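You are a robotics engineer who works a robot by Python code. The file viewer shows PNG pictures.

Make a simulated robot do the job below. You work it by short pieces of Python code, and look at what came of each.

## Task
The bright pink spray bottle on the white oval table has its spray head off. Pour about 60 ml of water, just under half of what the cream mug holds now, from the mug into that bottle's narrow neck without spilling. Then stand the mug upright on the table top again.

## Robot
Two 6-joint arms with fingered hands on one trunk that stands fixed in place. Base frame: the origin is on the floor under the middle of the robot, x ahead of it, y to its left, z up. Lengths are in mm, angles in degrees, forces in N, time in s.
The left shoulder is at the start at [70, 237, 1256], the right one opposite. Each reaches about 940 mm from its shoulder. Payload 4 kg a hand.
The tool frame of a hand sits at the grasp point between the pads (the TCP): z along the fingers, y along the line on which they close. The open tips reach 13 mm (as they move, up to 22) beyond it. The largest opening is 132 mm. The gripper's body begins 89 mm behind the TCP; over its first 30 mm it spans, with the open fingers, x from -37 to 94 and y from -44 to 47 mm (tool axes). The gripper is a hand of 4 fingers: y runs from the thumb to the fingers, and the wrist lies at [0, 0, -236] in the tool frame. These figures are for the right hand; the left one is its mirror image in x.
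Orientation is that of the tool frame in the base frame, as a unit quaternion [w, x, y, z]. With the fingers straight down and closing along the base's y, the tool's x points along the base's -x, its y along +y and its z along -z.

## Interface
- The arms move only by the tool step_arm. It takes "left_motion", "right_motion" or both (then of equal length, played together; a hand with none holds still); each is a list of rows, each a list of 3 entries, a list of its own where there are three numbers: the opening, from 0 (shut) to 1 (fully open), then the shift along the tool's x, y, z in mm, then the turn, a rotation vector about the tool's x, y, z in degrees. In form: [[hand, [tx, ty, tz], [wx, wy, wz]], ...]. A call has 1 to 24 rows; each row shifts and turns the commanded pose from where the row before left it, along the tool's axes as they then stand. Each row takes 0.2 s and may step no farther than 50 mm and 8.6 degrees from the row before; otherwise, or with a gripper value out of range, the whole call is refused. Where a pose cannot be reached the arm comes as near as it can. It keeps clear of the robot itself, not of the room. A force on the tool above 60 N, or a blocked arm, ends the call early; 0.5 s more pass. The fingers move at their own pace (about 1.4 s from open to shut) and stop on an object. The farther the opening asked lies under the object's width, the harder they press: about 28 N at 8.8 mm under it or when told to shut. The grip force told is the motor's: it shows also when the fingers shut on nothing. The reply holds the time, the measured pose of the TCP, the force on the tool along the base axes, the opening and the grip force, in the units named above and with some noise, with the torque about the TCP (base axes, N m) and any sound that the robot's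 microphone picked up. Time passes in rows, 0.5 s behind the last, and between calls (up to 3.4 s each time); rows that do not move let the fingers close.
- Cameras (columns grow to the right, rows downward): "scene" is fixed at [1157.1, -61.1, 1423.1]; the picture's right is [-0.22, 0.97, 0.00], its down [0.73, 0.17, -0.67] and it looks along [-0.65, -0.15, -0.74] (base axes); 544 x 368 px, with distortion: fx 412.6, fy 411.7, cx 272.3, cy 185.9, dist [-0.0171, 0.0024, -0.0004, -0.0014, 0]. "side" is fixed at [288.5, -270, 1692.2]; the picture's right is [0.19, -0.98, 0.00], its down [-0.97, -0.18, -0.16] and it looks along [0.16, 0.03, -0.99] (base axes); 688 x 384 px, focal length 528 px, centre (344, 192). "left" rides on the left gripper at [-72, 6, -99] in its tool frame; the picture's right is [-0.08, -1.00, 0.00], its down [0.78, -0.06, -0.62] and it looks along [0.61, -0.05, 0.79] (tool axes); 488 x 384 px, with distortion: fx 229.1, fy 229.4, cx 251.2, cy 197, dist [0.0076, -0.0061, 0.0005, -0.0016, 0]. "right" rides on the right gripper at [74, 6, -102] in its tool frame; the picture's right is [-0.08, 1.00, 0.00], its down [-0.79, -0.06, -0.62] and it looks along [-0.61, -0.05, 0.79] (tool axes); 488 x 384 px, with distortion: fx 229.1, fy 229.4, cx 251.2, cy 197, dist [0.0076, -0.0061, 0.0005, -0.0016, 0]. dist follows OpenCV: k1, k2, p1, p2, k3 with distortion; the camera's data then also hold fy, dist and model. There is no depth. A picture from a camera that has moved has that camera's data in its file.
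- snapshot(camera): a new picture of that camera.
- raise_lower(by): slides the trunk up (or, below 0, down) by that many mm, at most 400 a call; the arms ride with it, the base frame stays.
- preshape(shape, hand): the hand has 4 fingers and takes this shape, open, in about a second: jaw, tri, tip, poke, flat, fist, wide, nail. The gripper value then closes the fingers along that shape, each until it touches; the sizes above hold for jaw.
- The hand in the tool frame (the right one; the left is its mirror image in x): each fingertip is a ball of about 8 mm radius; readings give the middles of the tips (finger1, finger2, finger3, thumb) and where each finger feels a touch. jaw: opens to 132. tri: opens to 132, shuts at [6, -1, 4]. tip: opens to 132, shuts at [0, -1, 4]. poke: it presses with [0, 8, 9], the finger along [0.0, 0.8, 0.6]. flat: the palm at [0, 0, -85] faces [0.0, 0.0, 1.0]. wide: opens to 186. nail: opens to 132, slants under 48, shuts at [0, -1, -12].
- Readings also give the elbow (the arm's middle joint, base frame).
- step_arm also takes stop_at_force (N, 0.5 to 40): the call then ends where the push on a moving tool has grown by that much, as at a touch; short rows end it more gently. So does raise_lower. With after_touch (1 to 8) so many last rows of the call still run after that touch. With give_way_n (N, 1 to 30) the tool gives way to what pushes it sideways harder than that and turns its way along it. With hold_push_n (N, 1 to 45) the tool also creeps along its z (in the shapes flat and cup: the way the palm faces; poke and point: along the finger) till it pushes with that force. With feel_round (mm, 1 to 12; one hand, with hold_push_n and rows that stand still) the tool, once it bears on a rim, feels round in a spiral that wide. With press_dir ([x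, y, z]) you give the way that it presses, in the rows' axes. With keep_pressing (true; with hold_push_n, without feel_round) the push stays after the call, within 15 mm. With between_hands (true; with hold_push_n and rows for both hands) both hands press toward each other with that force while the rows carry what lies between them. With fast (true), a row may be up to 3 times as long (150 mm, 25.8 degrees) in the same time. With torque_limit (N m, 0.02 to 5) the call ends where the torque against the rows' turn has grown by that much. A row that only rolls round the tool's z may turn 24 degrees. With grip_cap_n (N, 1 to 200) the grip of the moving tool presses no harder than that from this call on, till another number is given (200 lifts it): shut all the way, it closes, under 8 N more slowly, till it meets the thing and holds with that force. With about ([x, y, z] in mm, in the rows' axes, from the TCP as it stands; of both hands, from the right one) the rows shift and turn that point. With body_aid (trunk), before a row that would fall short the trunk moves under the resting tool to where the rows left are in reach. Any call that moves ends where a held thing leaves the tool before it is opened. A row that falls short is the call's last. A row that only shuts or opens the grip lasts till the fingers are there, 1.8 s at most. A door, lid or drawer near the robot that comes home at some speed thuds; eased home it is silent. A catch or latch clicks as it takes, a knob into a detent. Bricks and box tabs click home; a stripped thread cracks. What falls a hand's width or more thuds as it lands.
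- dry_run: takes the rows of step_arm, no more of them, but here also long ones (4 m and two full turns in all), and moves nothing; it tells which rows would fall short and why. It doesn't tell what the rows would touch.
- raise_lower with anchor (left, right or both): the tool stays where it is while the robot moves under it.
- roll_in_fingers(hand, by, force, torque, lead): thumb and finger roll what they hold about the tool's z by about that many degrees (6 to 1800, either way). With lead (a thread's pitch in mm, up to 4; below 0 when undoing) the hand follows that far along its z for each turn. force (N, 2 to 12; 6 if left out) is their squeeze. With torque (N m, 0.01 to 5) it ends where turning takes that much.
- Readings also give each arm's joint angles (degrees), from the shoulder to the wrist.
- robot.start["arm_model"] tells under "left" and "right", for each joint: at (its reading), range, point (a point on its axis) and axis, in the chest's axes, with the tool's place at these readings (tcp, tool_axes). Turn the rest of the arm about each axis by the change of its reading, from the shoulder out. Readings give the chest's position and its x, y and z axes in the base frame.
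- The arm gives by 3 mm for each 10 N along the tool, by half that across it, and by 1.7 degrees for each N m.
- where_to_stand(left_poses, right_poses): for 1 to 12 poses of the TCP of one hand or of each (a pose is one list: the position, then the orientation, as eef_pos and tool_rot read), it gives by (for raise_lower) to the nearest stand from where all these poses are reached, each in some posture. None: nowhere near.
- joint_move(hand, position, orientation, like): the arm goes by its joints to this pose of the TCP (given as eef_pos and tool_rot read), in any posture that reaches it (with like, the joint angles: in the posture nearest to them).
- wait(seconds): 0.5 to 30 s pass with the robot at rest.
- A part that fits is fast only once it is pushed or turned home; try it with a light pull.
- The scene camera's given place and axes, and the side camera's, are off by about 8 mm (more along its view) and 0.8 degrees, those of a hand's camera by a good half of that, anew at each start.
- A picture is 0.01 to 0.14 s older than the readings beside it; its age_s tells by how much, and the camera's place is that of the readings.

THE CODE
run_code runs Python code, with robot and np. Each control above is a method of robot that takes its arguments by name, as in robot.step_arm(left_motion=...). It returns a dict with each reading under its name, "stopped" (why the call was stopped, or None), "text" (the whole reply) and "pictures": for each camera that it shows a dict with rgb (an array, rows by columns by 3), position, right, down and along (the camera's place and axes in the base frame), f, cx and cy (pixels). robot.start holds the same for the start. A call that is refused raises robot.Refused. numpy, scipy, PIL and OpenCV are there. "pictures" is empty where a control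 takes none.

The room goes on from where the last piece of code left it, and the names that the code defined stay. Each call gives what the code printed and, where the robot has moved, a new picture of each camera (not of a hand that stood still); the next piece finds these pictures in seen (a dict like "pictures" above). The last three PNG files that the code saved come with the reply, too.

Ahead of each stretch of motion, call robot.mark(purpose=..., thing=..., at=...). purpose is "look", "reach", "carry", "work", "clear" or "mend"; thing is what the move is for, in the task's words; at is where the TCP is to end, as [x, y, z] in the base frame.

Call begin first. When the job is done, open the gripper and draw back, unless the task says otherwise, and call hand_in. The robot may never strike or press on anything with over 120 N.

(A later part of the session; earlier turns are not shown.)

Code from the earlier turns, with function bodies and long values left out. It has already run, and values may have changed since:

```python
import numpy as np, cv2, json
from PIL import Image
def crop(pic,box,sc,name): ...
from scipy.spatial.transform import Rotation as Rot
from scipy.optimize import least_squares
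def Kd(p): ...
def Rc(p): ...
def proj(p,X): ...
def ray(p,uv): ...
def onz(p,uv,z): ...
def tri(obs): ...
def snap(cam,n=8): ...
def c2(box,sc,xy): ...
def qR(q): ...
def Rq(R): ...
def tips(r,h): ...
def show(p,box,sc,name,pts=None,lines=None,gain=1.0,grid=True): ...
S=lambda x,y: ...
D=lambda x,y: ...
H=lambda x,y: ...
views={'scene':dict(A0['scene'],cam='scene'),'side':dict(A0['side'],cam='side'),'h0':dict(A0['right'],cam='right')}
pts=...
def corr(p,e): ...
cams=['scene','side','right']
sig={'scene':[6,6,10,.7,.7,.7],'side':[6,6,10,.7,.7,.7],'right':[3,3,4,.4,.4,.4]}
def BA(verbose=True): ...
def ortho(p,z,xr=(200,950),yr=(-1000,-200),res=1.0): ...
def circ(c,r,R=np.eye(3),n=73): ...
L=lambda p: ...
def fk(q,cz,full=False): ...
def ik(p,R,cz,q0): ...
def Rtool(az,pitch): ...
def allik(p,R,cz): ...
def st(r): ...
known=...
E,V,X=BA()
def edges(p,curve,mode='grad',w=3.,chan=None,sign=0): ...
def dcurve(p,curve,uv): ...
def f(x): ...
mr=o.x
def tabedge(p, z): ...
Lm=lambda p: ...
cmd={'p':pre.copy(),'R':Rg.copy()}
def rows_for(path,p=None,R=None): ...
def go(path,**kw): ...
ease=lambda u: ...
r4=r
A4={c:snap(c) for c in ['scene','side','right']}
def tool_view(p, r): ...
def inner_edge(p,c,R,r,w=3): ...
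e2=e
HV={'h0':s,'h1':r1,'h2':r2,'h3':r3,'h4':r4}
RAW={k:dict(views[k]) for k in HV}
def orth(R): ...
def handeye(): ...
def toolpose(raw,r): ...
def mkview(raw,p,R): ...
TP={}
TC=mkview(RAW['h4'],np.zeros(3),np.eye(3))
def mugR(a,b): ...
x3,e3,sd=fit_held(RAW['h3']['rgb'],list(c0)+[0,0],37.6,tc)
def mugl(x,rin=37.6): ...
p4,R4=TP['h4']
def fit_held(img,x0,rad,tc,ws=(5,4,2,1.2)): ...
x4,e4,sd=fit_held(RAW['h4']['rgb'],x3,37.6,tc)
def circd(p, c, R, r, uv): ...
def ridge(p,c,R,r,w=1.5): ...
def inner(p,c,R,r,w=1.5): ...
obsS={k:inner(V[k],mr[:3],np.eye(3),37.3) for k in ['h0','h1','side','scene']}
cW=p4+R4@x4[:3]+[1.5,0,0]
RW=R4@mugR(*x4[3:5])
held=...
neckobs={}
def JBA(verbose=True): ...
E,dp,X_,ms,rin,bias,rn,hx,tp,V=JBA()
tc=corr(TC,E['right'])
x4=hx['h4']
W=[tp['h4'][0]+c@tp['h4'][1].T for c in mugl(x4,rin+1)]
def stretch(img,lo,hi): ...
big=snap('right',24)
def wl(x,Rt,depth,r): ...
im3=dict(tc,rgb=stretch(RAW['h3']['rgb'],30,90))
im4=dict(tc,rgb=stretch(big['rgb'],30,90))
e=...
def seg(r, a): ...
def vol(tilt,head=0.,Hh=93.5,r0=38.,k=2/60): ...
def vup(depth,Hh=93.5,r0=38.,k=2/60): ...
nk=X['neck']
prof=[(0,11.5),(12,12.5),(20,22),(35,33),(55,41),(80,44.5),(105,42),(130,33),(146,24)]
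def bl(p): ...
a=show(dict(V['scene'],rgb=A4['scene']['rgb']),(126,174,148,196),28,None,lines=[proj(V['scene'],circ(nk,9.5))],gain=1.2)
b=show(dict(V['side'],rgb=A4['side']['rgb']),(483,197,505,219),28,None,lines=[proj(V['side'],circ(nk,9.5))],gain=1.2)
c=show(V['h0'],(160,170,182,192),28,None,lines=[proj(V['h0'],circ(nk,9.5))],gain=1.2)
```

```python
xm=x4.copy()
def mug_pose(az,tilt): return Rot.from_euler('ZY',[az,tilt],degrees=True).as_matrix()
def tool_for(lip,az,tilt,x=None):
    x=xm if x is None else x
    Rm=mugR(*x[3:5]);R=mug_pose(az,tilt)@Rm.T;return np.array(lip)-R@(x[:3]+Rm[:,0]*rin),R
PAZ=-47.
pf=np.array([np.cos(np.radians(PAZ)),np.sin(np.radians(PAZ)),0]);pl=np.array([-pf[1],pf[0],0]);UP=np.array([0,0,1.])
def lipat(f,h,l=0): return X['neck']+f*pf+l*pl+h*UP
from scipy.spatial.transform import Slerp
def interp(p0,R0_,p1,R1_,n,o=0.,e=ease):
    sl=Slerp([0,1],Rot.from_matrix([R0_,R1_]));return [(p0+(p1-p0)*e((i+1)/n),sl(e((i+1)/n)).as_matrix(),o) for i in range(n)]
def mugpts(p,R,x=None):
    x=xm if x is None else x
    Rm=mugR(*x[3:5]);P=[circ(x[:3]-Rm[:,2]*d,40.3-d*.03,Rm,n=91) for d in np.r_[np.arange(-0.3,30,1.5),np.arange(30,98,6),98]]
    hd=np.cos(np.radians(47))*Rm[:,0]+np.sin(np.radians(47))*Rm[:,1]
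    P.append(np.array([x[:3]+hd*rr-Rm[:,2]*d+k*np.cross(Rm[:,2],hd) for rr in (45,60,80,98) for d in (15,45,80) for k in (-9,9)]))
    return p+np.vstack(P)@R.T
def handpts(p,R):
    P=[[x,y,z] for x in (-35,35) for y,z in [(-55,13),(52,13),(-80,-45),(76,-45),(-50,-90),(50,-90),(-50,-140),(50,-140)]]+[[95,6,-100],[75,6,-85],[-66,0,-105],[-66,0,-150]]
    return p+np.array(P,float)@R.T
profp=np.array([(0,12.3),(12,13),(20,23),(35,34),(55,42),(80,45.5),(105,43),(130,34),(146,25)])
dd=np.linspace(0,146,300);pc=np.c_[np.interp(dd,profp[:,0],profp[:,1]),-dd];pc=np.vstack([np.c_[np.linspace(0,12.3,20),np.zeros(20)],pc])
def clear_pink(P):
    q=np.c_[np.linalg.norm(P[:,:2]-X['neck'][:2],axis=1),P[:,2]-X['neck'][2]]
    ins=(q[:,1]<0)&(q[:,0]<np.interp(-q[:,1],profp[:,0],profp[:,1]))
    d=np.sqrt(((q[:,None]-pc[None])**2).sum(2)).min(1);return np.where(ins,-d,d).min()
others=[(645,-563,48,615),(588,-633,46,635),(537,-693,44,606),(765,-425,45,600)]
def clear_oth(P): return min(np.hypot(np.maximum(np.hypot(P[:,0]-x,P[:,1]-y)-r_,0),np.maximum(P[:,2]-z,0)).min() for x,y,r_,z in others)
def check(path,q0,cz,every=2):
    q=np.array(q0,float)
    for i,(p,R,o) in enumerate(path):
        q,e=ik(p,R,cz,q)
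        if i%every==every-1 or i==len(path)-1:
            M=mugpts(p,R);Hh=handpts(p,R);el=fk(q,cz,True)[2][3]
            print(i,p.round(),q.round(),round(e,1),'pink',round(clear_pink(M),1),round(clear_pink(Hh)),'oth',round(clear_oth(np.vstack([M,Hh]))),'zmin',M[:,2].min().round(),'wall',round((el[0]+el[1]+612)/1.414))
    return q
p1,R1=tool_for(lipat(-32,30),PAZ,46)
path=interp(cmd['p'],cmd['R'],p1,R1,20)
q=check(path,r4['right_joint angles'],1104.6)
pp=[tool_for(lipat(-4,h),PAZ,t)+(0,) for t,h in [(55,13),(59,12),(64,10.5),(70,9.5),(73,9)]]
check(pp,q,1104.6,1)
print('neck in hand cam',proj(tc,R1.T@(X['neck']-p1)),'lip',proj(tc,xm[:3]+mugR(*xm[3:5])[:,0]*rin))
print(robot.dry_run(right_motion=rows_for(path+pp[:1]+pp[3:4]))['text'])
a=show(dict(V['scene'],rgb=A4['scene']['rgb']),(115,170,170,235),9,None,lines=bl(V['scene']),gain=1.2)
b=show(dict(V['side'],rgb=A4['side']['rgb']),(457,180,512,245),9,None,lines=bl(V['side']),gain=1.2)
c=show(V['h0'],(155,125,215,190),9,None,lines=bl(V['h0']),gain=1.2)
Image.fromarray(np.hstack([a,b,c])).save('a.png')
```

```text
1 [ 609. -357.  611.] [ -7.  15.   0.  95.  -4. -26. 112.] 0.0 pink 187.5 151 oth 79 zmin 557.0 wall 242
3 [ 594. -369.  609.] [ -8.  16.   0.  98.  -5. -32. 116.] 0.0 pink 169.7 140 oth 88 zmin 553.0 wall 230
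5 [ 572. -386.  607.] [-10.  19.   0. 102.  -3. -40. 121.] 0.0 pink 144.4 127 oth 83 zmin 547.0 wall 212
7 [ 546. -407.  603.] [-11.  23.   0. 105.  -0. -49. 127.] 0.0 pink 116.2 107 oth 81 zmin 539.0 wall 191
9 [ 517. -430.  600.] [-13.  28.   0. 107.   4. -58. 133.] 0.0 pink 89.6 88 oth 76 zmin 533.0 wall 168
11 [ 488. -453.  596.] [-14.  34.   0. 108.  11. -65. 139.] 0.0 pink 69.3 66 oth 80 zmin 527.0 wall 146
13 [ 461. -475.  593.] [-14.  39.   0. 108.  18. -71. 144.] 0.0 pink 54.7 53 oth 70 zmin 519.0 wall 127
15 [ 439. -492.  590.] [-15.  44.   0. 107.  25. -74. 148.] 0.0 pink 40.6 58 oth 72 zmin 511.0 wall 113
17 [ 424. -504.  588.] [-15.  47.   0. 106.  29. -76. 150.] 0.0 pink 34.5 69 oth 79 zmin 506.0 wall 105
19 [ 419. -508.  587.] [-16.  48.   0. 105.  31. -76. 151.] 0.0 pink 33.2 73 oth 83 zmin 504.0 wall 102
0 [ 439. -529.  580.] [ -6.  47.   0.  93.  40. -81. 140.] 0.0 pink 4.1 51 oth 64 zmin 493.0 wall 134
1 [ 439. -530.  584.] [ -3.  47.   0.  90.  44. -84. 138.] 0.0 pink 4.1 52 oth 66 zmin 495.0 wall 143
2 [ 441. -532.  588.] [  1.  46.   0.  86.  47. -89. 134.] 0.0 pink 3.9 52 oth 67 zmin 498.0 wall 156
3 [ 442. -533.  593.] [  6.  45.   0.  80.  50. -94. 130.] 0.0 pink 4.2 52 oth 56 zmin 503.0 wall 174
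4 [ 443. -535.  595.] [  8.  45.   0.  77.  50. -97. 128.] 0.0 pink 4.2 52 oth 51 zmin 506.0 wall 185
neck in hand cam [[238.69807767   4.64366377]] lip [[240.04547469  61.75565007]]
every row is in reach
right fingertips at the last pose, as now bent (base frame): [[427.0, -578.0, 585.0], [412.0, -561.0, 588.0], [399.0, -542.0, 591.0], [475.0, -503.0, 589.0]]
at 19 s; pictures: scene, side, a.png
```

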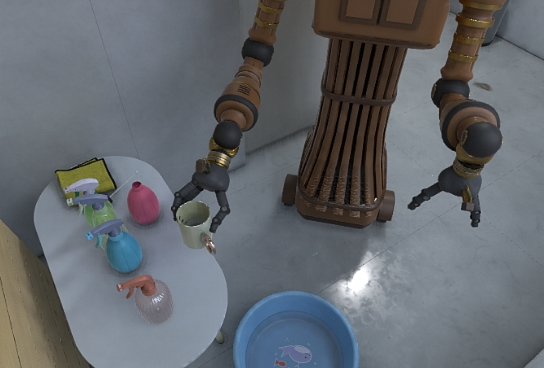

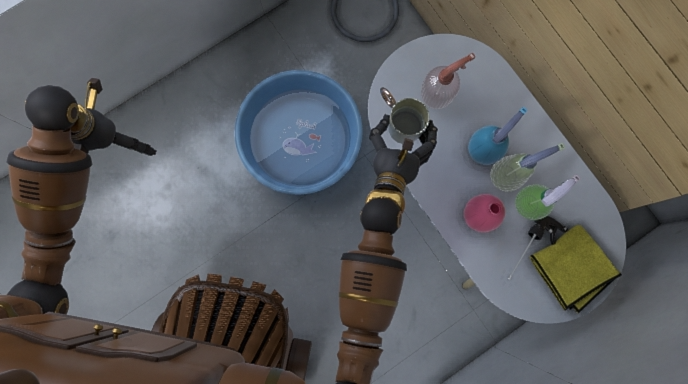

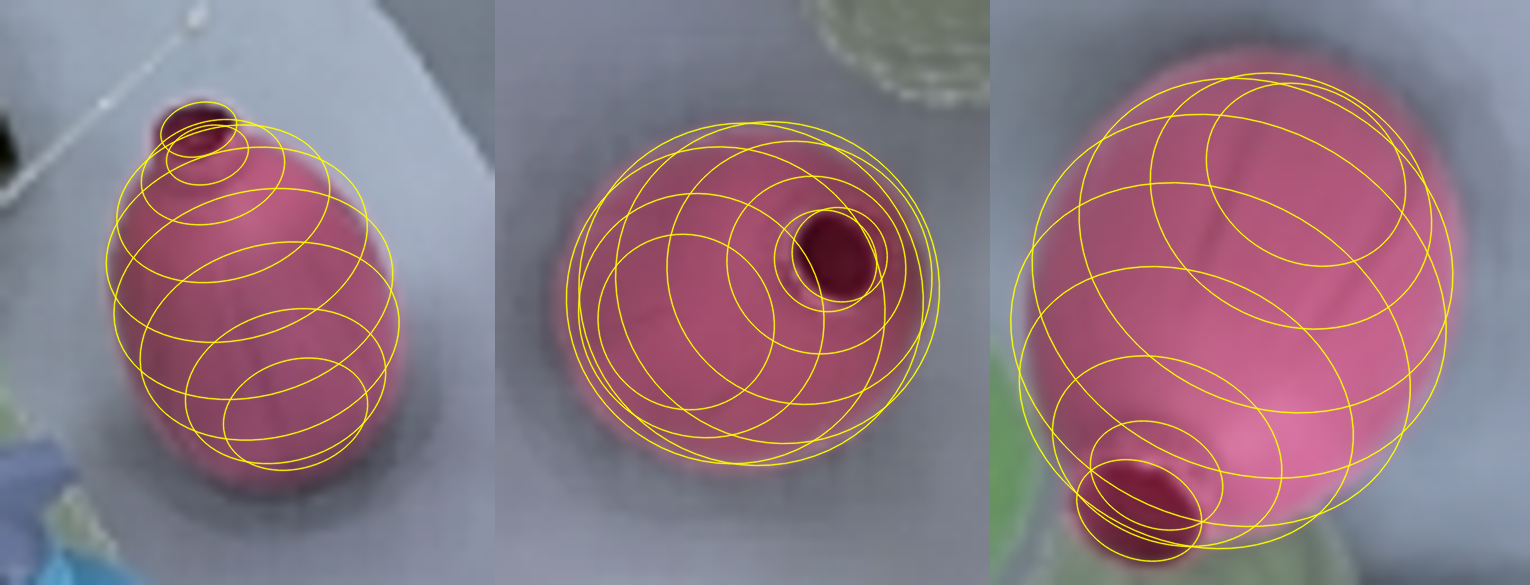

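```python
for f_,h_,t_ in [(-20,30,48),(-16,30,48),(-14,30,49),(-12,32,48)]:
    p1,R1=tool_for(lipat(f_,h_),PAZ,t_);uv=proj(tc,(circ(X['neck'],12)-p1)@R1);print(f_,h_,t_,uv.min(0).round(),uv.max(0).round(),round(clear_pink(mugpts(p1,R1)),1))
p1,R1=tool_for(lipat(-14,30),PAZ,48)
path=interp(cmd['p'],cmd['R'],p1,R1,22)
q=check(path,r4['right_joint angles'],1104.6,4)
assert min(clear_pink(mugpts(p,R)) for p,R,o in path)>18
robot.mark(purpose='carry',thing='cream mug',at=p1.round().tolist())
r=go(path+[path[-1]]*2);r5=r
A5={c:snap(c) for c in ['scene','side','right']}
def addview(k,A,r):
    HV[k]=r;RAW[k]=dict(A['right'],cam='right');TP[k]=toolpose(RAW[k],r);views[k]=mkview(RAW[k],*TP[k]);V[k]=corr(views[k],E['right'])
    print(k,'pose-cmd',(TP[k][0]-cmd['p']).round(1),np.degrees(Rot.from_matrix(TP[k][1]@cmd['R'].T).as_rotvec()).round(2))
addview('h5',A5,r5)
show(V['h5'],(120,0,370,240),5,'a.png',lines=[proj(V['h5'],circ(X['neck'],10.8)),proj(tc,mugl(xm,rin)[0])],gain=1.4)
print(r.get('right_mean force'),r['right_touch'])
```

```text
-20 30 48 [219.   1.] [262.  54.] 25.6
-16 30 48 [220.  11.] [263.  62.] 23.0
-14 30 49 [220.  14.] [263.  65.] 22.0
-12 32 48 [221.  21.] [263.  70.] 22.0
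3 [ 599. -367.  610.] [ -8.  16.   0.  97.  -4. -31. 115.] 0.0 pink 173.2 142 oth 85 zmin 554.0 wall 232
7 [ 559. -403.  605.] [-10.  22.   0. 103.  -0. -46. 124.] 0.0 pink 124.8 114 oth 75 zmin 542.0 wall 199
11 [ 510. -448.  599.] [-11.  32.   0. 106.  10. -62. 135.] 0.0 pink 74.0 77 oth 66 zmin 531.0 wall 159
15 [ 465. -491.  594.] [-12.  42.   0. 105.  23. -72. 143.] 0.0 pink 40.4 45 oth 55 zmin 517.0 wall 128
19 [ 435. -517.  590.] [-12.  48.   0. 102.  33. -77. 147.] 0.0 pink 22.9 60 oth 65 zmin 506.0 wall 113
21 [ 431. -521.  590.] [-12.  48.   0. 101.  35. -77. 148.] 0.0 pink 21.7 63 oth 69 zmin 505.0 wall 112
t 24.2 stop None pos [430.5, -523.1, 588.9] rot [0.053, 0.909, -0.396, 0.122] F [-0.8, -0.6, -2.3] T [0.01, -0.01, 0.04] w 66.1 g 27.6 q [-12.4, 48.6, 0.0, 101.5, 34.5, -76.9, 147.6] elb [53.0, -503.8, 867.2] chest [0.3, 0.3, 1104.6]
h5 pose-cmd [ 0.6 -2.  -0.5] [-0.23 -0.12  0.07]
[0.3, -0.05, -1.97] [[22.9, 35.0, 4.6], [-0.3, 35.1, 5.2], [-22.1, 32.2, 7.7], [0.6, -39.1, 3.7]]
at 24 s; pictures: scene, right, side, a.png
```

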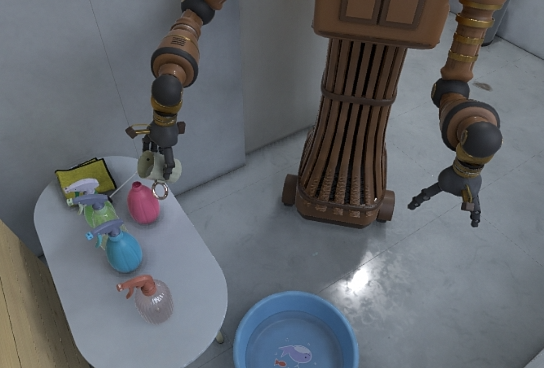

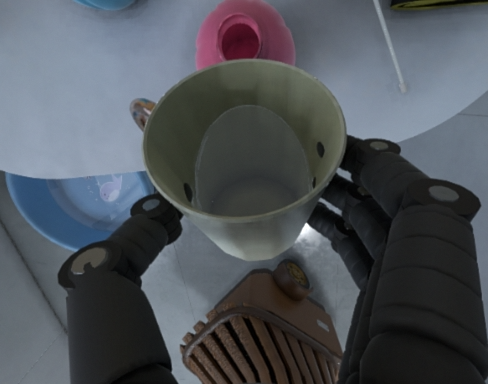

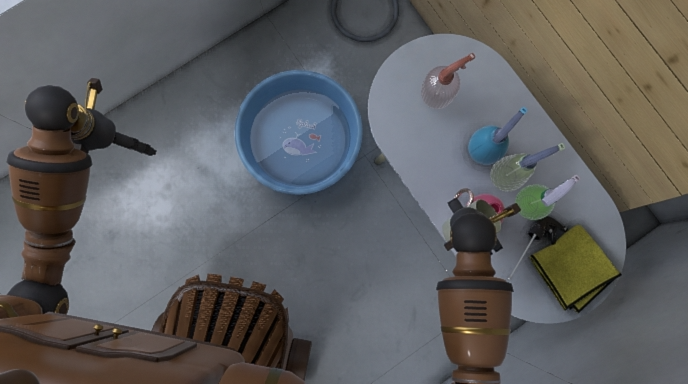

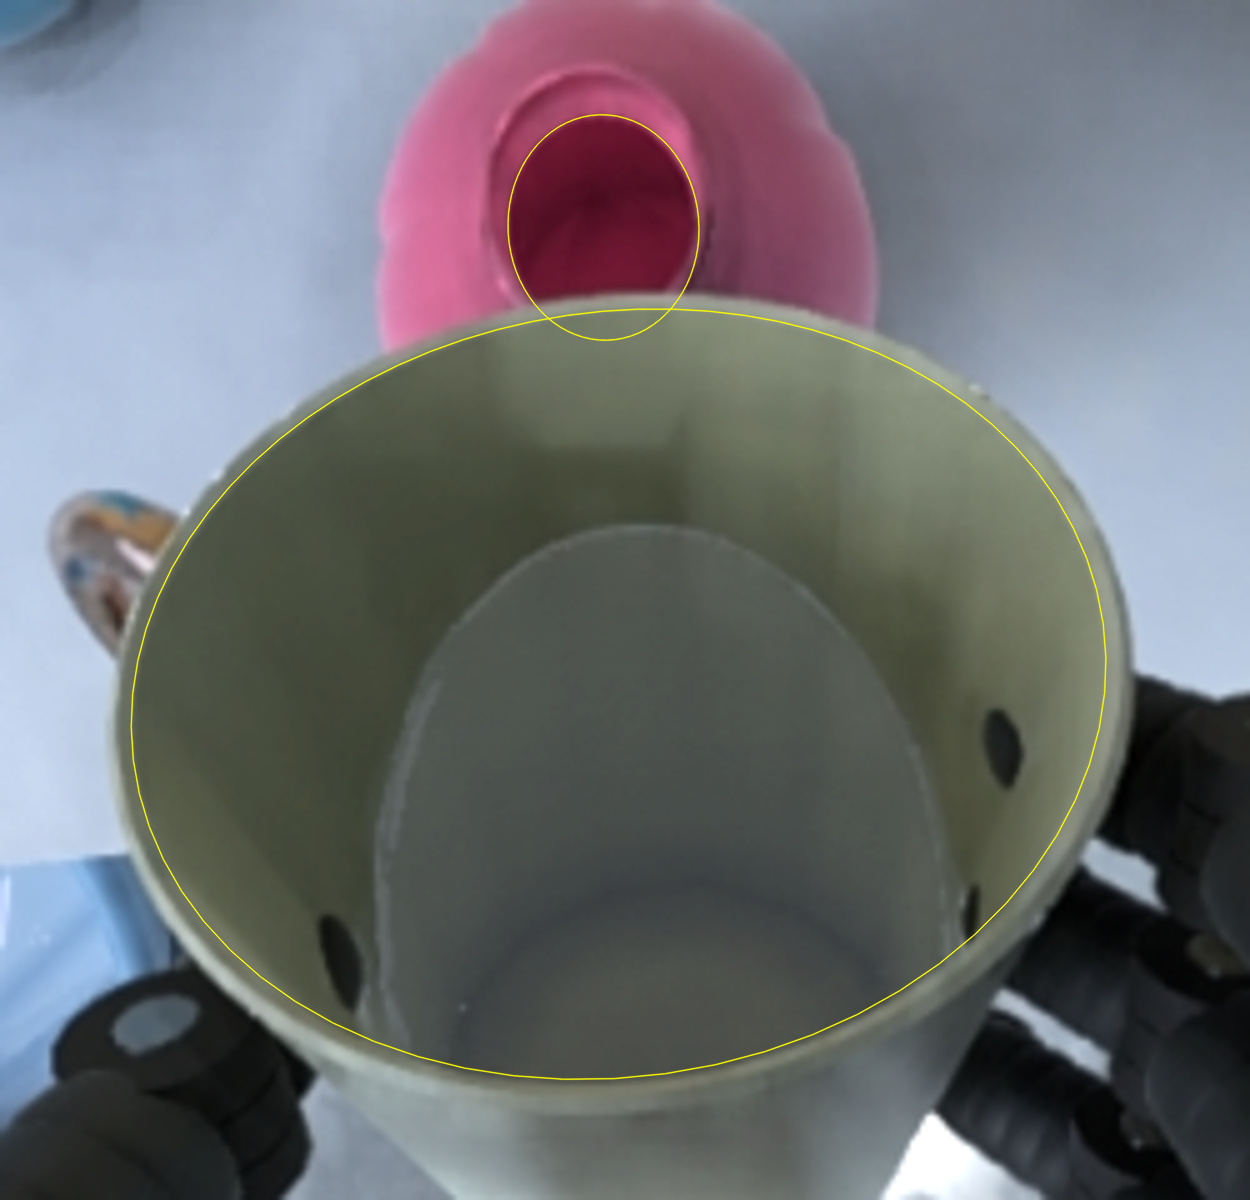

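```python
big5=snap('right',24)
show(dict(V['h5'],rgb=big5['rgb']),(205,0,275,70),16,'a.png',gain=1.4)
sc5=snap('scene',16)
show(dict(V['scene'],rgb=sc5['rgb']),(115,140,190,215),14,'b.png',gain=1.4)
print('nadir',proj(V['h5'],V['h5']['position']-[0,0,100]),V['h5']['position'])
```

```text
nadir [[257.43920831 101.36990136]] [ 460.0746269  -560.37864797  706.91089252]
at 24 s; pictures: a.png, b.png
```

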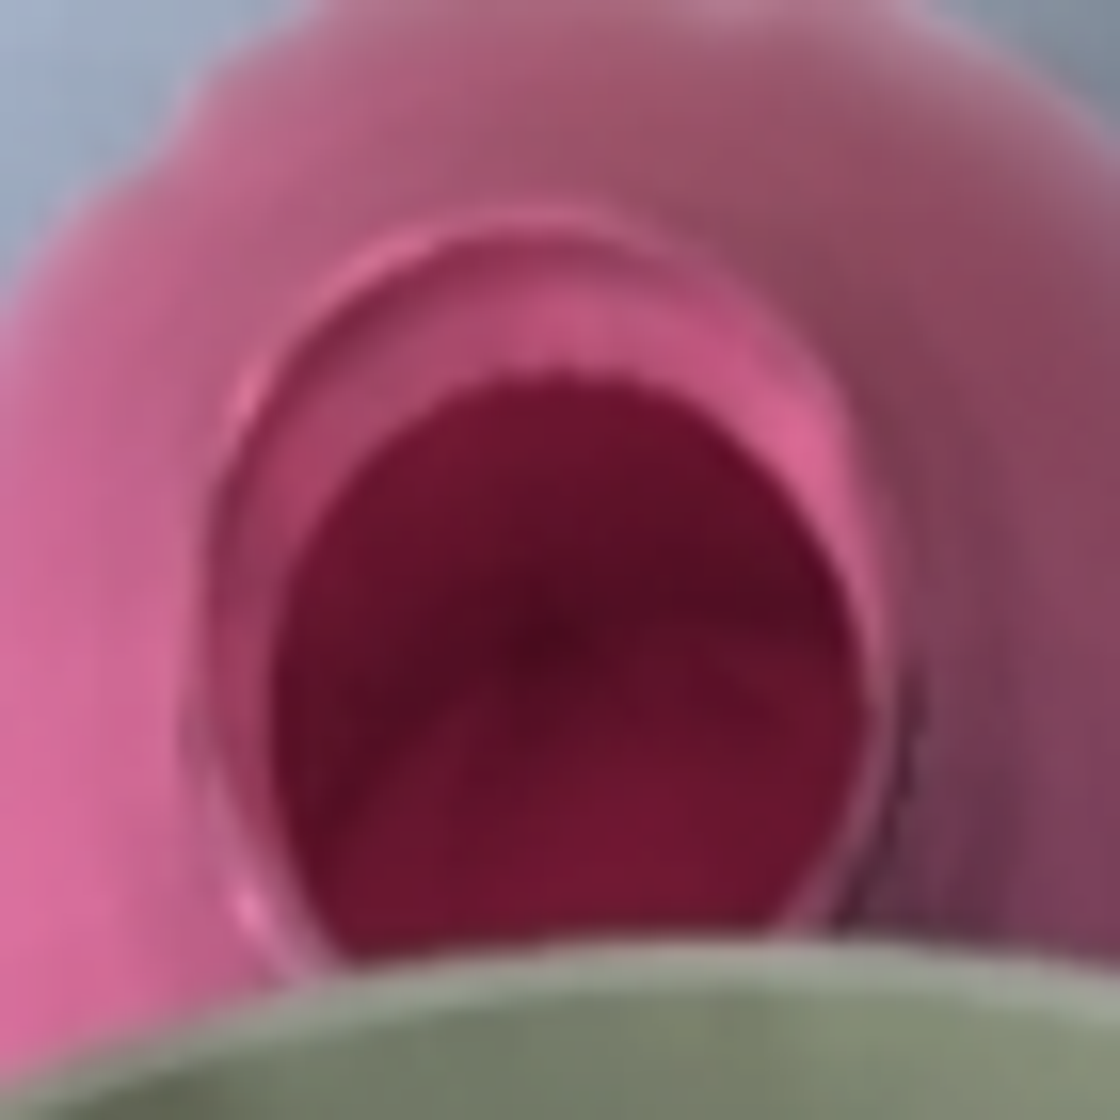

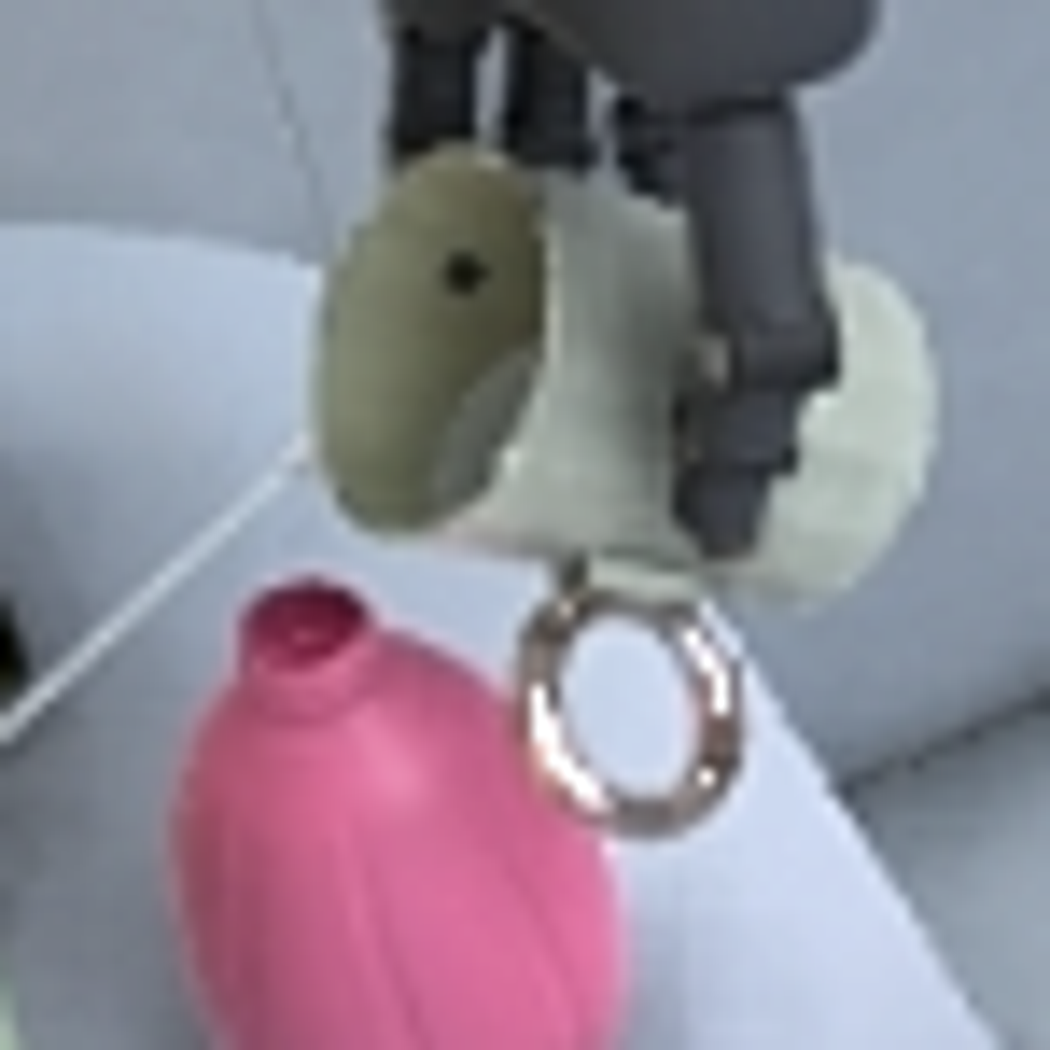

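```python
def pk(box,sc,L,off=0): return np.array([c2(box,sc,(x-off,y)) for x,y in L])
neckobs={
'h5':pk((205,0),16,[(540,213),(400,250),(300,335),(248,400),(200,540),(195,680),(210,800),(248,910),(290,965),(680,250),(770,330),(840,420),(885,570),(885,720),(860,830),(810,915)]),
'scene':pk((126,174),28,[(176,300),(220,238),(310,205),(396,230),(426,277),(270,402),(355,372),(408,325),(192,365)]),
'side':pk((483,197),28,[(820,378),(850,440),(905,465),(985,485),(812,240),(845,195),(1130,290),(1085,192)],616),
'h0':pk((160,170),28,[(1585,178),(1690,232),(1745,295),(1353,320),(1396,400),(1484,468),(1590,499),(1695,464),(1742,390),(1460,165)],1232)}
RAW['h5']['rgb']=big5['rgb']
x5,e5,sd=fit_held(big5['rgb'],xm,rin,tc,ws=(2,1.5));print(x5.round(2),sd,len(e5))
held['h5']=dict(e=e5,x=x5,fix={})
pts['tube']['h5']=np.array([402.3,87.5])
import inspect
src_bias=None
# ridge picks carry no edge bias: same fit, with the neck's radius free
def JBA2(verbose=True):
    names=[n for n in pts if n!='mug']; hv=list(HV); hk=list(held)
    x0=np.concatenate([E[c] for c in cams]+[np.zeros(6*len(hv))]+[X[n] for n in names]+[ms,[rin,0.3,12]]+[held[k]['x'] for k in hk])
    def unpack(x):
        EE={c:x[6*j:6*j+6] for j,c in enumerate(cams)};i=18
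        dp={k:x[i+6*j:i+6*j+6] for j,k in enumerate(hv)};i+=6*len(hv)
        XX={n:x[i+3*j:i+3*j+3] for j,n in enumerate(names)};i+=3*len(names)
        ms_=x[i:i+3];ri,bi,rn=x[i+3:i+6];i+=6
        hx={k:x[i+5*j:i+5*j+5] for j,k in enumerate(hk)}
        tp={k:(TP[k][0]+dp[k][:3],Rot.from_rotvec(np.radians(dp[k][3:])).as_matrix()@TP[k][1]) for k in hv}
        VV={k:corr(mkview(RAW[k],*tp[k]),EE['right']) for k in hv}
        for k in ['scene','side']: VV[k]=corr(views[k],EE[k])
        return EE,dp,XX,ms_,ri,bi,rn,hx,tp,VV
    def f(x):
        EE,dp,XX,ms_,ri,bi,rn,hx,tp,VV=unpack(x);tc=corr(TC,EE['right'])
        r=[EE[c]/sig[c] for c in cams]+[dp[k]/[.5,.5,.5,.1,.1,.1] for k in hv]+[[(bi-.2)/.3]]
        for n in names:
            if n=='neck': continue
            for v,uv in pts[n].items(): r.append((proj(VV[v],XX[n])[0]-uv)/(0.6 if n in('cl1','cl2','cl3','cl4') else 0.8))
        for v,Xk,uv,sg in known: r.append((proj(VV[v],Xk)[0]-uv)/sg)
        for k,e in obsS.items(): r.append((circd(VV[k],ms_,np.eye(3),ri,e)+bi)/(0.3*np.sqrt(len(e)/6)))
        for k,e in neckobs.items(): r.append(circd(VV[k],XX['neck'],np.eye(3),rn,e)/0.45)
        for k in hk:
            h=hx[k];Rm=mugR(*h[3:5]);e=held[k]['e'];r.append((circd(tc,h[:3],Rm,ri,e)+bi)/(0.2*np.sqrt(len(e)/10)))
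            c=tp[k][0]+tp[k][1]@h[:3]
            for v,e in held[k]['fix'].items(): r.append((circd(VV[v],c,tp[k][1]@Rm,ri,e)+bi)/(0.3*np.sqrt(len(e)/6)))
            if k=='h3': r.append([(c[2]-ms_[2])/.4])
        return np.concatenate(r)
    o=least_squares(f,x0,loss='soft_l1',f_scale=2);C=np.sqrt(np.diag(np.linalg.inv(o.jac.T@o.jac)))
    out=unpack(o.x);sd=unpack(C)
    for c in cams: print(c,out[0][c].round(2),sd[0][c].round(2))
    print('neck',out[2]['neck'].round(1),sd[2]['neck'].round(1),'rn',round(out[6],2),round(sd[6],2),'mug',out[3].round(1),'rin',round(out[4],2),round(sd[4],2),'bias',round(out[5],2),'cost',round(o.cost,1),len(o.fun))
    for k in hk: print(k,out[7][k].round(2),sd[7][k].round(2))
    print('dp',out[1][hv[-1]].round(2))
    return out
E,dp,X_,ms,rin,bias,rn,hx,tp,V=JBA2();X.update(X_);tc=corr(TC,E['right']);xm=hx['h5'];nk=X['neck']
def lipstate(p,R,x):
    Rm=R@mugR(*x[3:5]);ax=Rm[:,2];tilt=np.degrees(np.arccos(ax[2]));dn=-(UP-ax*ax[2]);dn/=np.linalg.norm(dn)
    lip=p+R@x[:3]+dn*rin;d=lip-X['neck'];print('tilt %.2f az %.1f lip fwd %.1f left %.1f up %.1f'%(tilt,np.degrees(np.arctan2(ax[1],ax[0])),d@pf,d@pl,d[2]));return tilt,lip
t5,lip5=lipstate(*tp['h5'],xm)
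a=show(dict(V['scene'],rgb=sc5['rgb']),(126,174,148,196),18,None,lines=[proj(V['scene'],circ(nk,rn))],gain=1.2)
b=show(dict(V['side'],rgb=A4['side']['rgb']),(483,197,505,219),18,None,lines=[proj(V['side'],circ(nk,rn))],gain=1.2)
c=show(V['h0'],(160,170,182,192),18,None,lines=[proj(V['h0'],circ(nk,rn))],gain=1.2)
d=show(V['h5'],(207,3,273,69),6,None,lines=[proj(V['h5'],circ(nk,rn))],gain=1.2)
Image.fromarray(np.hstack([a,b,c,d])).save('a.png')
W=[tp['h5'][0]+c@tp['h5'][1].T for c in mugl(xm,rin+1)]
show(dict(V['scene'],rgb=sc5['rgb']),(115,140,190,215),12,'b.png',lines=[proj(V['scene'],c) for c in W[:2]+[circ(nk,rn)]],gain=1.4)
from scipy.optimize import brentq
def waterline(p,R,x,head,r0=None,k=2/60):
    r0=rin if r0 is None else r0
    Rm=R@mugR(*x[3:5]);c=p+R@x[:3];ax=Rm[:,2];dn=-(UP-ax*ax[2]);dn/=np.linalg.norm(dn);sd_=np.cross(ax,dn);zl=(c+dn*r0)[2]+head
    out=[]
    for a in np.radians(np.linspace(-100,100,101)):
        u=np.cos(a)*dn+np.sin(a)*sd_;d=(c[2]+r0*u[2]-zl)/(ax[2]+k*u[2]);out.append(c+u*(r0-k*d)-ax*d)
    return np.array(out)
h_=brentq(lambda h:vol(t5,h)-132.2,-40,5);print('head for 132 ml',h_)
show(V['h5'],(170,80,330,230),7,'c.png',lines=[proj(V['h5'],waterline(*tp['h5'],xm,h_))],gain=1.8)
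```

```text
[ 43.63  -3.16 -13.79  -0.15  -1.61] 0.5654161384153509 68
scene [-6.75  0.92 -4.55  0.61 -1.61 -0.05] [2.67 2.99 1.93 0.17 0.14 0.11]
side [ 5.6   7.06 -0.59  0.33 -0.24  0.17] [2.73 2.9  2.33 0.15 0.14 0.13]
right [-1.47 -1.65 -1.58 -0.2   0.21  0.3 ] [0.65 0.69 0.82 0.11 0.11 0.16]
neck [ 487.5 -577.8  553. ] [0.6 0.6 1.1] rn 12.52 0.11 mug [ 622.4 -352.8  505.7] rin 37.94 0.34 bias 0.38 cost 58.3 921
h4 [ 42.63  -2.31 -11.74  -0.12  -1.98] [0.59 0.53 0.71 0.17 0.17]
h3 [ 42.59  -2.2  -11.92  -0.02  -0.44] [0.59 0.53 0.71 0.17 0.17]
h5 [ 43.26  -2.8  -13.47  -0.2   -1.64] [0.59 0.53 0.71 0.19 0.17]
dp [-0.48 -0.04 -0.06 -0.    0.02 -0.02]
tilt 48.13 az -46.8 lip fwd -14.7 left -1.3 up 32.2
head for 132 ml -12.311074555289585
at 24 s; pictures: a.png, b.png, c.png
```

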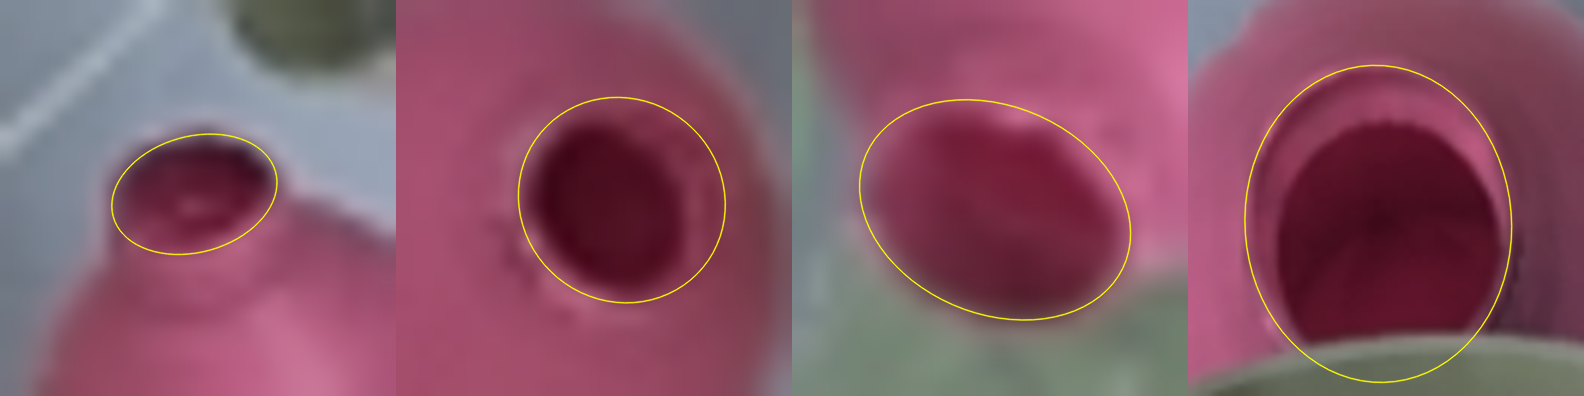

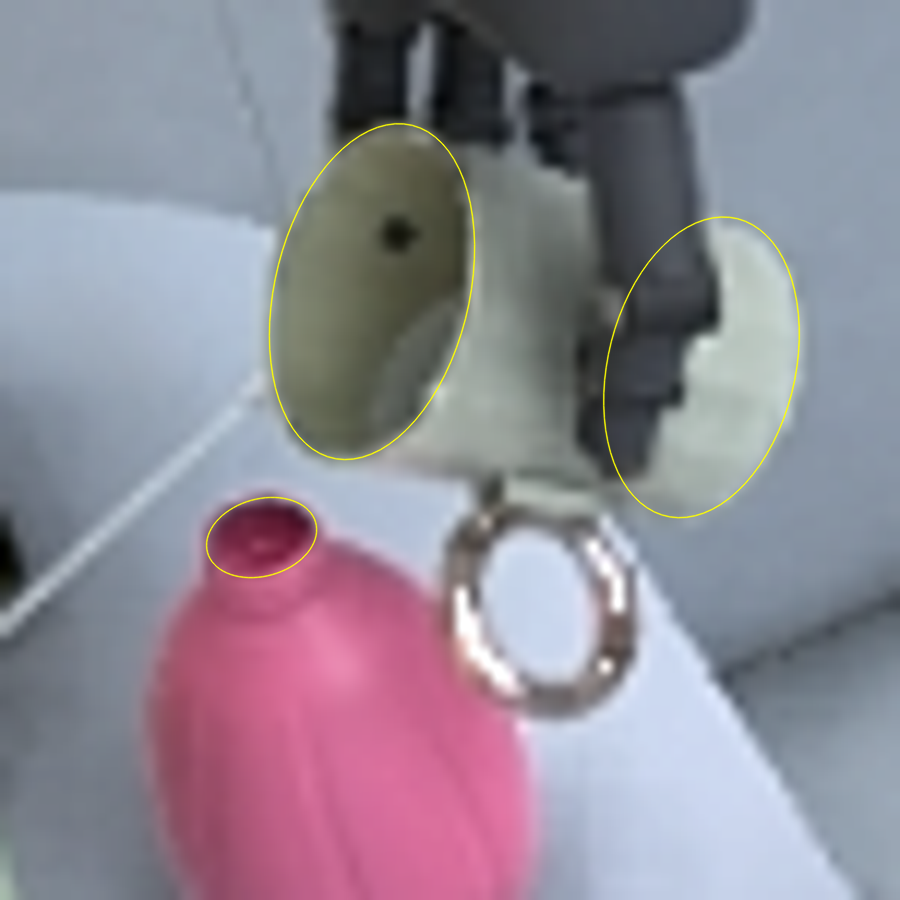

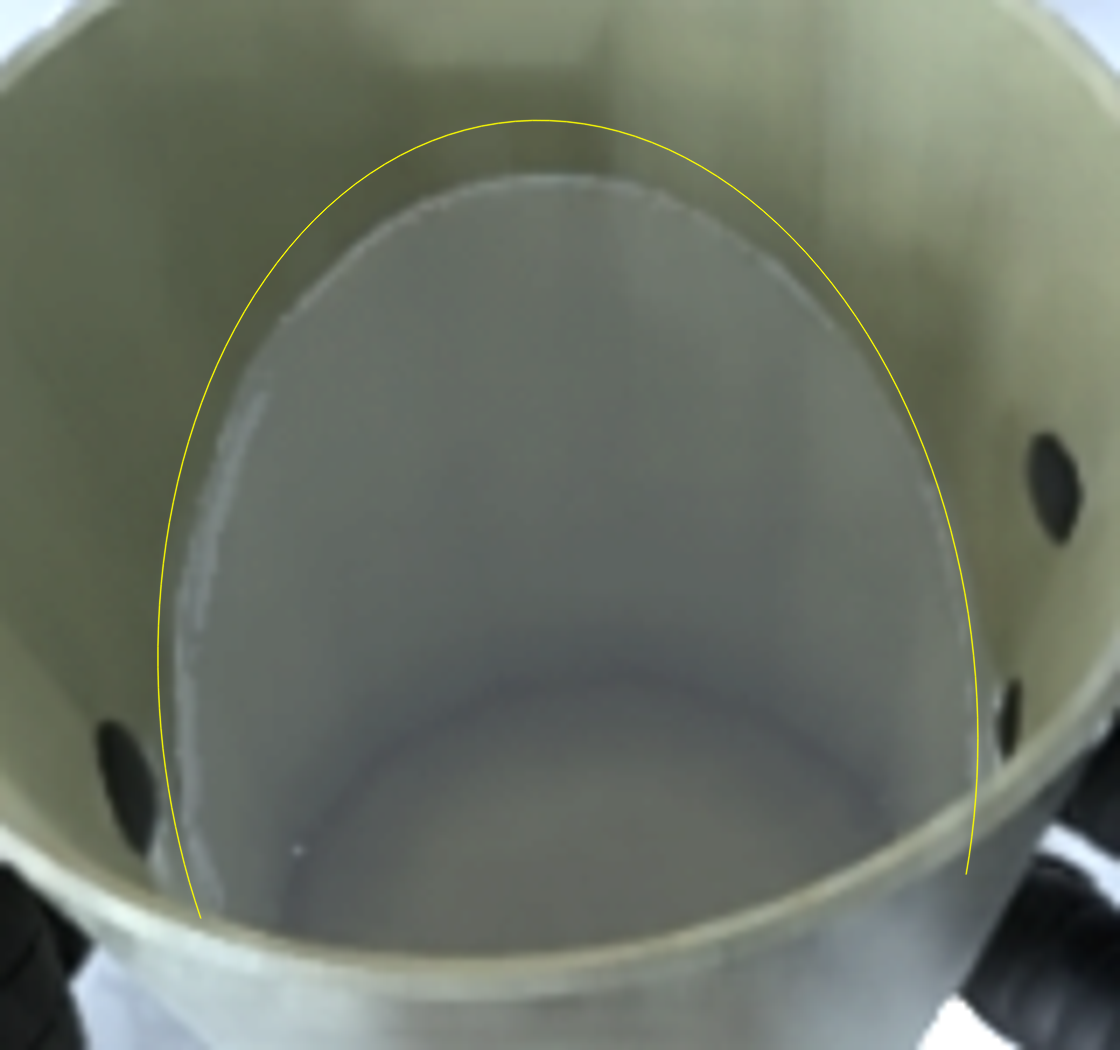

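```python
del held['h5']
E,dp,X_,ms,rin,bias,rn,hx,tp,V=JBA2();X.update(X_);tc=corr(TC,E['right']);xm=hx['h4'].copy();nk=X['neck']
def rimstrip(img,x):
    R=mugR(*x[3:5]);a=np.radians(np.arange(-180,180,.3));rr=np.arange(42,34,-.05)
    P=x[:3]+(rr[:,None,None]*(np.cos(a)[None,:,None]*R[:,0]+np.sin(a)[None,:,None]*R[:,1]))
    uv=proj(tc,P.reshape(-1,3)).reshape(len(rr),len(a),2).astype(np.float32)
    o=np.clip(cv2.remap(img,uv[...,0],uv[...,1],cv2.INTER_CUBIC)*1.5,0,255).astype(np.uint8);o[40,::6]=[255,0,0];o[80,::6]=[255,0,0];return o
Image.fromarray(np.vstack([rimstrip(i,xm) for i in (RAW['h3']['rgb'],big['rgb'],big5['rgb'])])).save('a.png')
t5,lip5=lipstate(*tp['h5'],xm)
def water_fit(view,p,R,x,h0,r0=37.4,w=4,sel=slice(12,89)):
    c=waterline(p,R,x,h0,r0)[sel]
    best=None
    for sg in (1,-1):
        e,a=edges(view,c,'grad',w=w,chan=[0,-.7,1],sign=sg)
        if best is None or np.median(a)>np.median(best[1]): best=(e,a)
    e=best[0]
    def f(y):
        c=waterline(p,R,x,y[0],y[1],y[2]);t=np.linspace(0,100,1001);c=np.stack([np.interp(t,np.arange(101),c[:,i]) for i in range(3)],1);return np.r_[dcurve(view,c,e),(y[2]-2/60)/.01,(y[1]-r0)/.5]
    o=least_squares(f,[h0,r0,2/60],loss='soft_l1',f_scale=.3,x_scale=[1,1,.02]);return o.x,e,o.fun.std()
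y,e,sd=water_fit(V['h5'],*tp['h5'],xm,-14);print(y,sd,'vol',vol(t5,y[0],93.5,y[1],y[2]),'upright',vup(60,93.5,y[1],y[2]),vup(60.6,93.5,y[1],y[2]))
show(V['h5'],(170,80,330,230),7,'c.png',e,lines=[proj(V['h5'],waterline(*tp['h5'],xm,*y))],gain=1.8)
```

```text
scene [-6.74  0.92 -4.56  0.61 -1.61 -0.05] [2.67 2.99 1.93 0.17 0.14 0.11]
side [ 5.59  7.05 -0.6   0.33 -0.24  0.17] [2.73 2.9  2.33 0.15 0.14 0.13]
right [-1.47 -1.65 -1.59 -0.2   0.21  0.3 ] [0.65 0.69 0.82 0.11 0.11 0.16]
neck [ 487.5 -577.8  553. ] [0.6 0.6 1.1] rn 12.52 0.11 mug [ 622.4 -352.8  505.7] rin 37.95 0.34 bias 0.38 cost 52.9 853
h4 [ 42.63  -2.31 -11.73  -0.12  -1.98] [0.59 0.53 0.71 0.17 0.17]
h3 [ 42.59  -2.2  -11.91  -0.02  -0.44] [0.59 0.53 0.71 0.17 0.17]
dp [-0.49 -0.05 -0.06 -0.    0.02 -0.02]
tilt 47.79 az -46.9 lip fwd -14.7 left -1.9 up 30.5
[-16.55872907  37.53662127  -0.00344963] 0.5088423290575205 vol 126.03767839857751 upright 150.38701689829787 147.70160093607217
at 24 s; pictures: a.png, c.png
```

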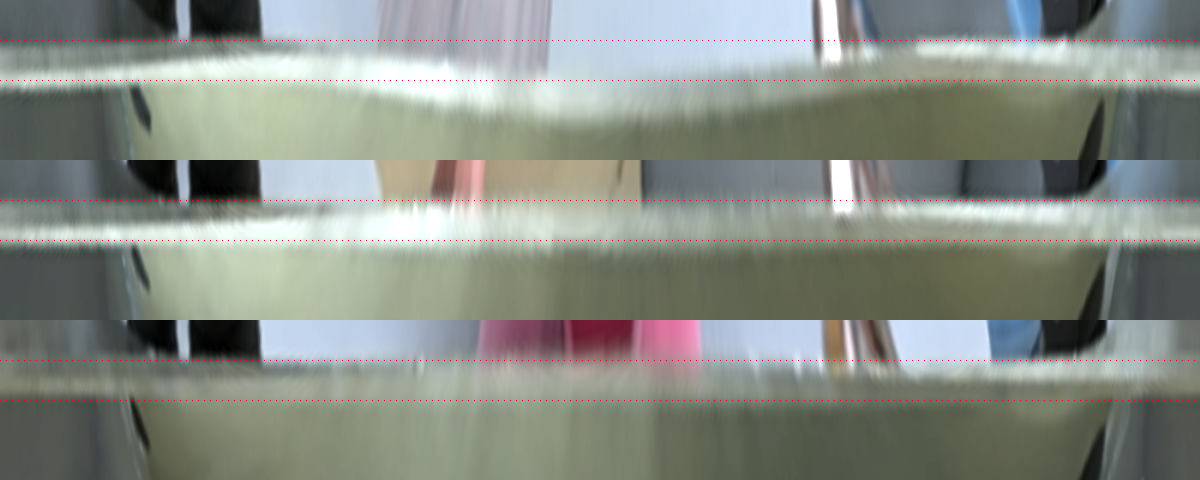

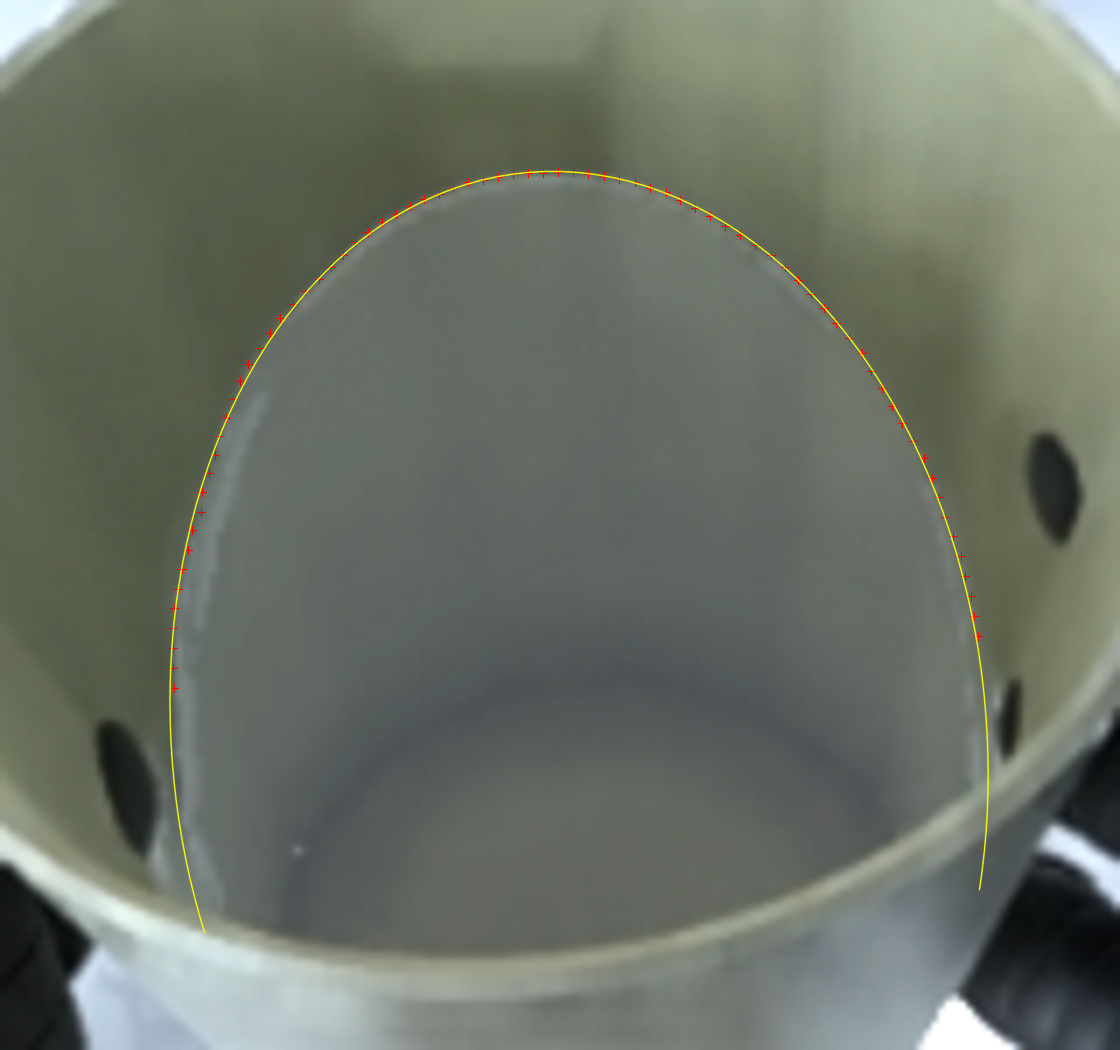

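```python
a=show(dict(V['h2'],rgb=stretch(RAW['h2']['rgb'],30,110)),(215,105,300,140),14,None)
b=show(dict(V['h5'],rgb=stretch(big5['rgb'],40,110)),(180,95,325,220),8,None)
Image.fromarray(np.vstack([a[:,:1160],b])).save('a.png')
def wedge(view,c,w=2.5):
    best=None
    for sg in (1,-1):
        e,a=edges(view,c,'grad',w=w,chan=[0,-.85,1],sign=sg)
        if best is None or np.median(a)>np.median(best[1]): best=(e,a)
    return best[0]
def arc(c,r,a0,a1,n=40):
    a=np.radians(np.linspace(a0,a1,n));return np.array(c)+np.stack([r*np.cos(a),r*np.sin(a),0*a],1)
c3=tp['h3'][0]+tp['h3'][1]@hx['h3'][:3];c4=tp['h4'][0]+tp['h4'][1]@hx['h4'][:3];ax4=(tp['h4'][1]@mugR(*xm[3:5]))[:,2]
Wobs={'h2':(V['h2'],ms,UP,wedge(V['h2'],arc(ms-[0,0,60.5],36.3,-40,28,16))),
'h3':(V['h3'],c3,UP,wedge(V['h3'],arc(c3-[0,0,60.5],36.3,-80,85))),
'h4':(dict(V['h4'],rgb=big['rgb']),c4,ax4,wedge(dict(V['h4'],rgb=big['rgb']),arc(c4-ax4*60.5,36.3,-45,35,20))),
'h1':(V['h1'],ms,UP,wedge(V['h1'],arc(ms-[0,0,60.5],36.3,-70,60,14),1.5)),
'h0':(V['h0'],ms,UP,wedge(V['h0'],arc(ms-[0,0,60.5],36.3,-25,45,10),1.5)),
'scene':(V['scene'],ms,UP,wedge(V['scene'],arc(ms-[0,0,60.5],36.3,165,255,10),1.5))}
for k,(v,c,ax,e) in Wobs.items():
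    print(k,[round(float(least_squares(lambda y:circd(v,c-ax*y[0],np.eye(3),rr,e),[60.],loss='soft_l1',f_scale=.3).x[0]),1) for rr in (35.5,36.5,37.5)])
o=least_squares(lambda y:np.concatenate([circd(v,c-ax*y[0],np.eye(3),y[1],e) for v,c,ax,e in Wobs.values()]),[60.,36],loss='soft_l1',f_scale=.3);print(o.x,o.fun.std())
e5w=wedge(V['h5'],waterline(*tp['h5'],xm,-16.5,37.3,0.005)[3:98],2.5)
def dens(c):
    t=np.linspace(0,len(c)-1,10*len(c));return np.stack([np.interp(t,np.arange(len(c)),c[:,i]) for i in range(3)],1)
for r0,k in [(38,.02),(37.5,.02),(37,.01),(36.5,0),(37,0),(37.5,0),(36,0)]:
    oo=least_squares(lambda y:dcurve(V['h5'],dens(waterline(*tp['h5'],xm,y[0],r0,k)),e5w),[-15.],loss='soft_l1',f_scale=.3)
    print(r0,k,'head',oo.x.round(2),'mad',np.abs(oo.fun).mean().round(2),[ (Hh,round(vol(t5,oo.x[0],Hh,r0,k),1),round(vup(o.x[0],Hh,r0,k),1)) for Hh in (90,93.5,96)])
show(dict(V['h5'],rgb=stretch(big5['rgb'],40,110)),(180,95,325,220),8,'b.png',e5w)
```

```text
h2 [59.0, 60.0, 61.0]
h3 [58.8, 60.3, 61.8]
h4 [58.6, 59.9, 61.3]
h1 [59.8, 62.9, 66.1]
h0 [59.3, 60.5, 61.7]
scene [62.5, 64.2, 65.9]
[59.64977297 36.10953798] 0.4493313247613645
38 0.02 head [-15.82] mad 0.61 [(90, np.float64(107.8), np.float64(127.1)), (93.5, np.float64(120.6), np.float64(141.4)), (96, np.float64(130.0), np.float64(151.7))]
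37.5 0.02 head [-15.45] mad 0.79 [(90, np.float64(108.6), np.float64(123.6)), (93.5, np.float64(121.3), np.float64(137.6)), (96, np.float64(130.6), np.float64(147.5))]
37 0.01 head [-15.53] mad 0.65 [(90, np.float64(111.2), np.float64(125.3)), (93.5, np.float64(124.1), np.float64(139.6)), (96, np.float64(133.7), np.float64(149.8))]
36.5 0 head [-15.6] mad 0.53 [(90, np.float64(113.7), np.float64(127.0)), (93.5, np.float64(127.0), np.float64(141.7)), (96, np.float64(136.9), np.float64(152.1))]
37 0 head [-15.99] mad 0.41 [(90, np.float64(112.9), np.float64(130.5)), (93.5, np.float64(126.2), np.float64(145.6)), (96, np.float64(136.2), np.float64(156.3))]
37.5 0 head [-16.37] mad 0.36 [(90, np.float64(111.9), np.float64(134.1)), (93.5, np.float64(125.4), np.float64(149.5)), (96, np.float64(135.4), np.float64(160.6))]
36 0 head [-15.22] mad 0.7 [(90, np.float64(114.6), np.float64(123.6)), (93.5, np.float64(127.7), np.float64(137.8)), (96, np.float64(137.4), np.float64(148.0))]
at 24 s; pictures: a.png, b.png
```

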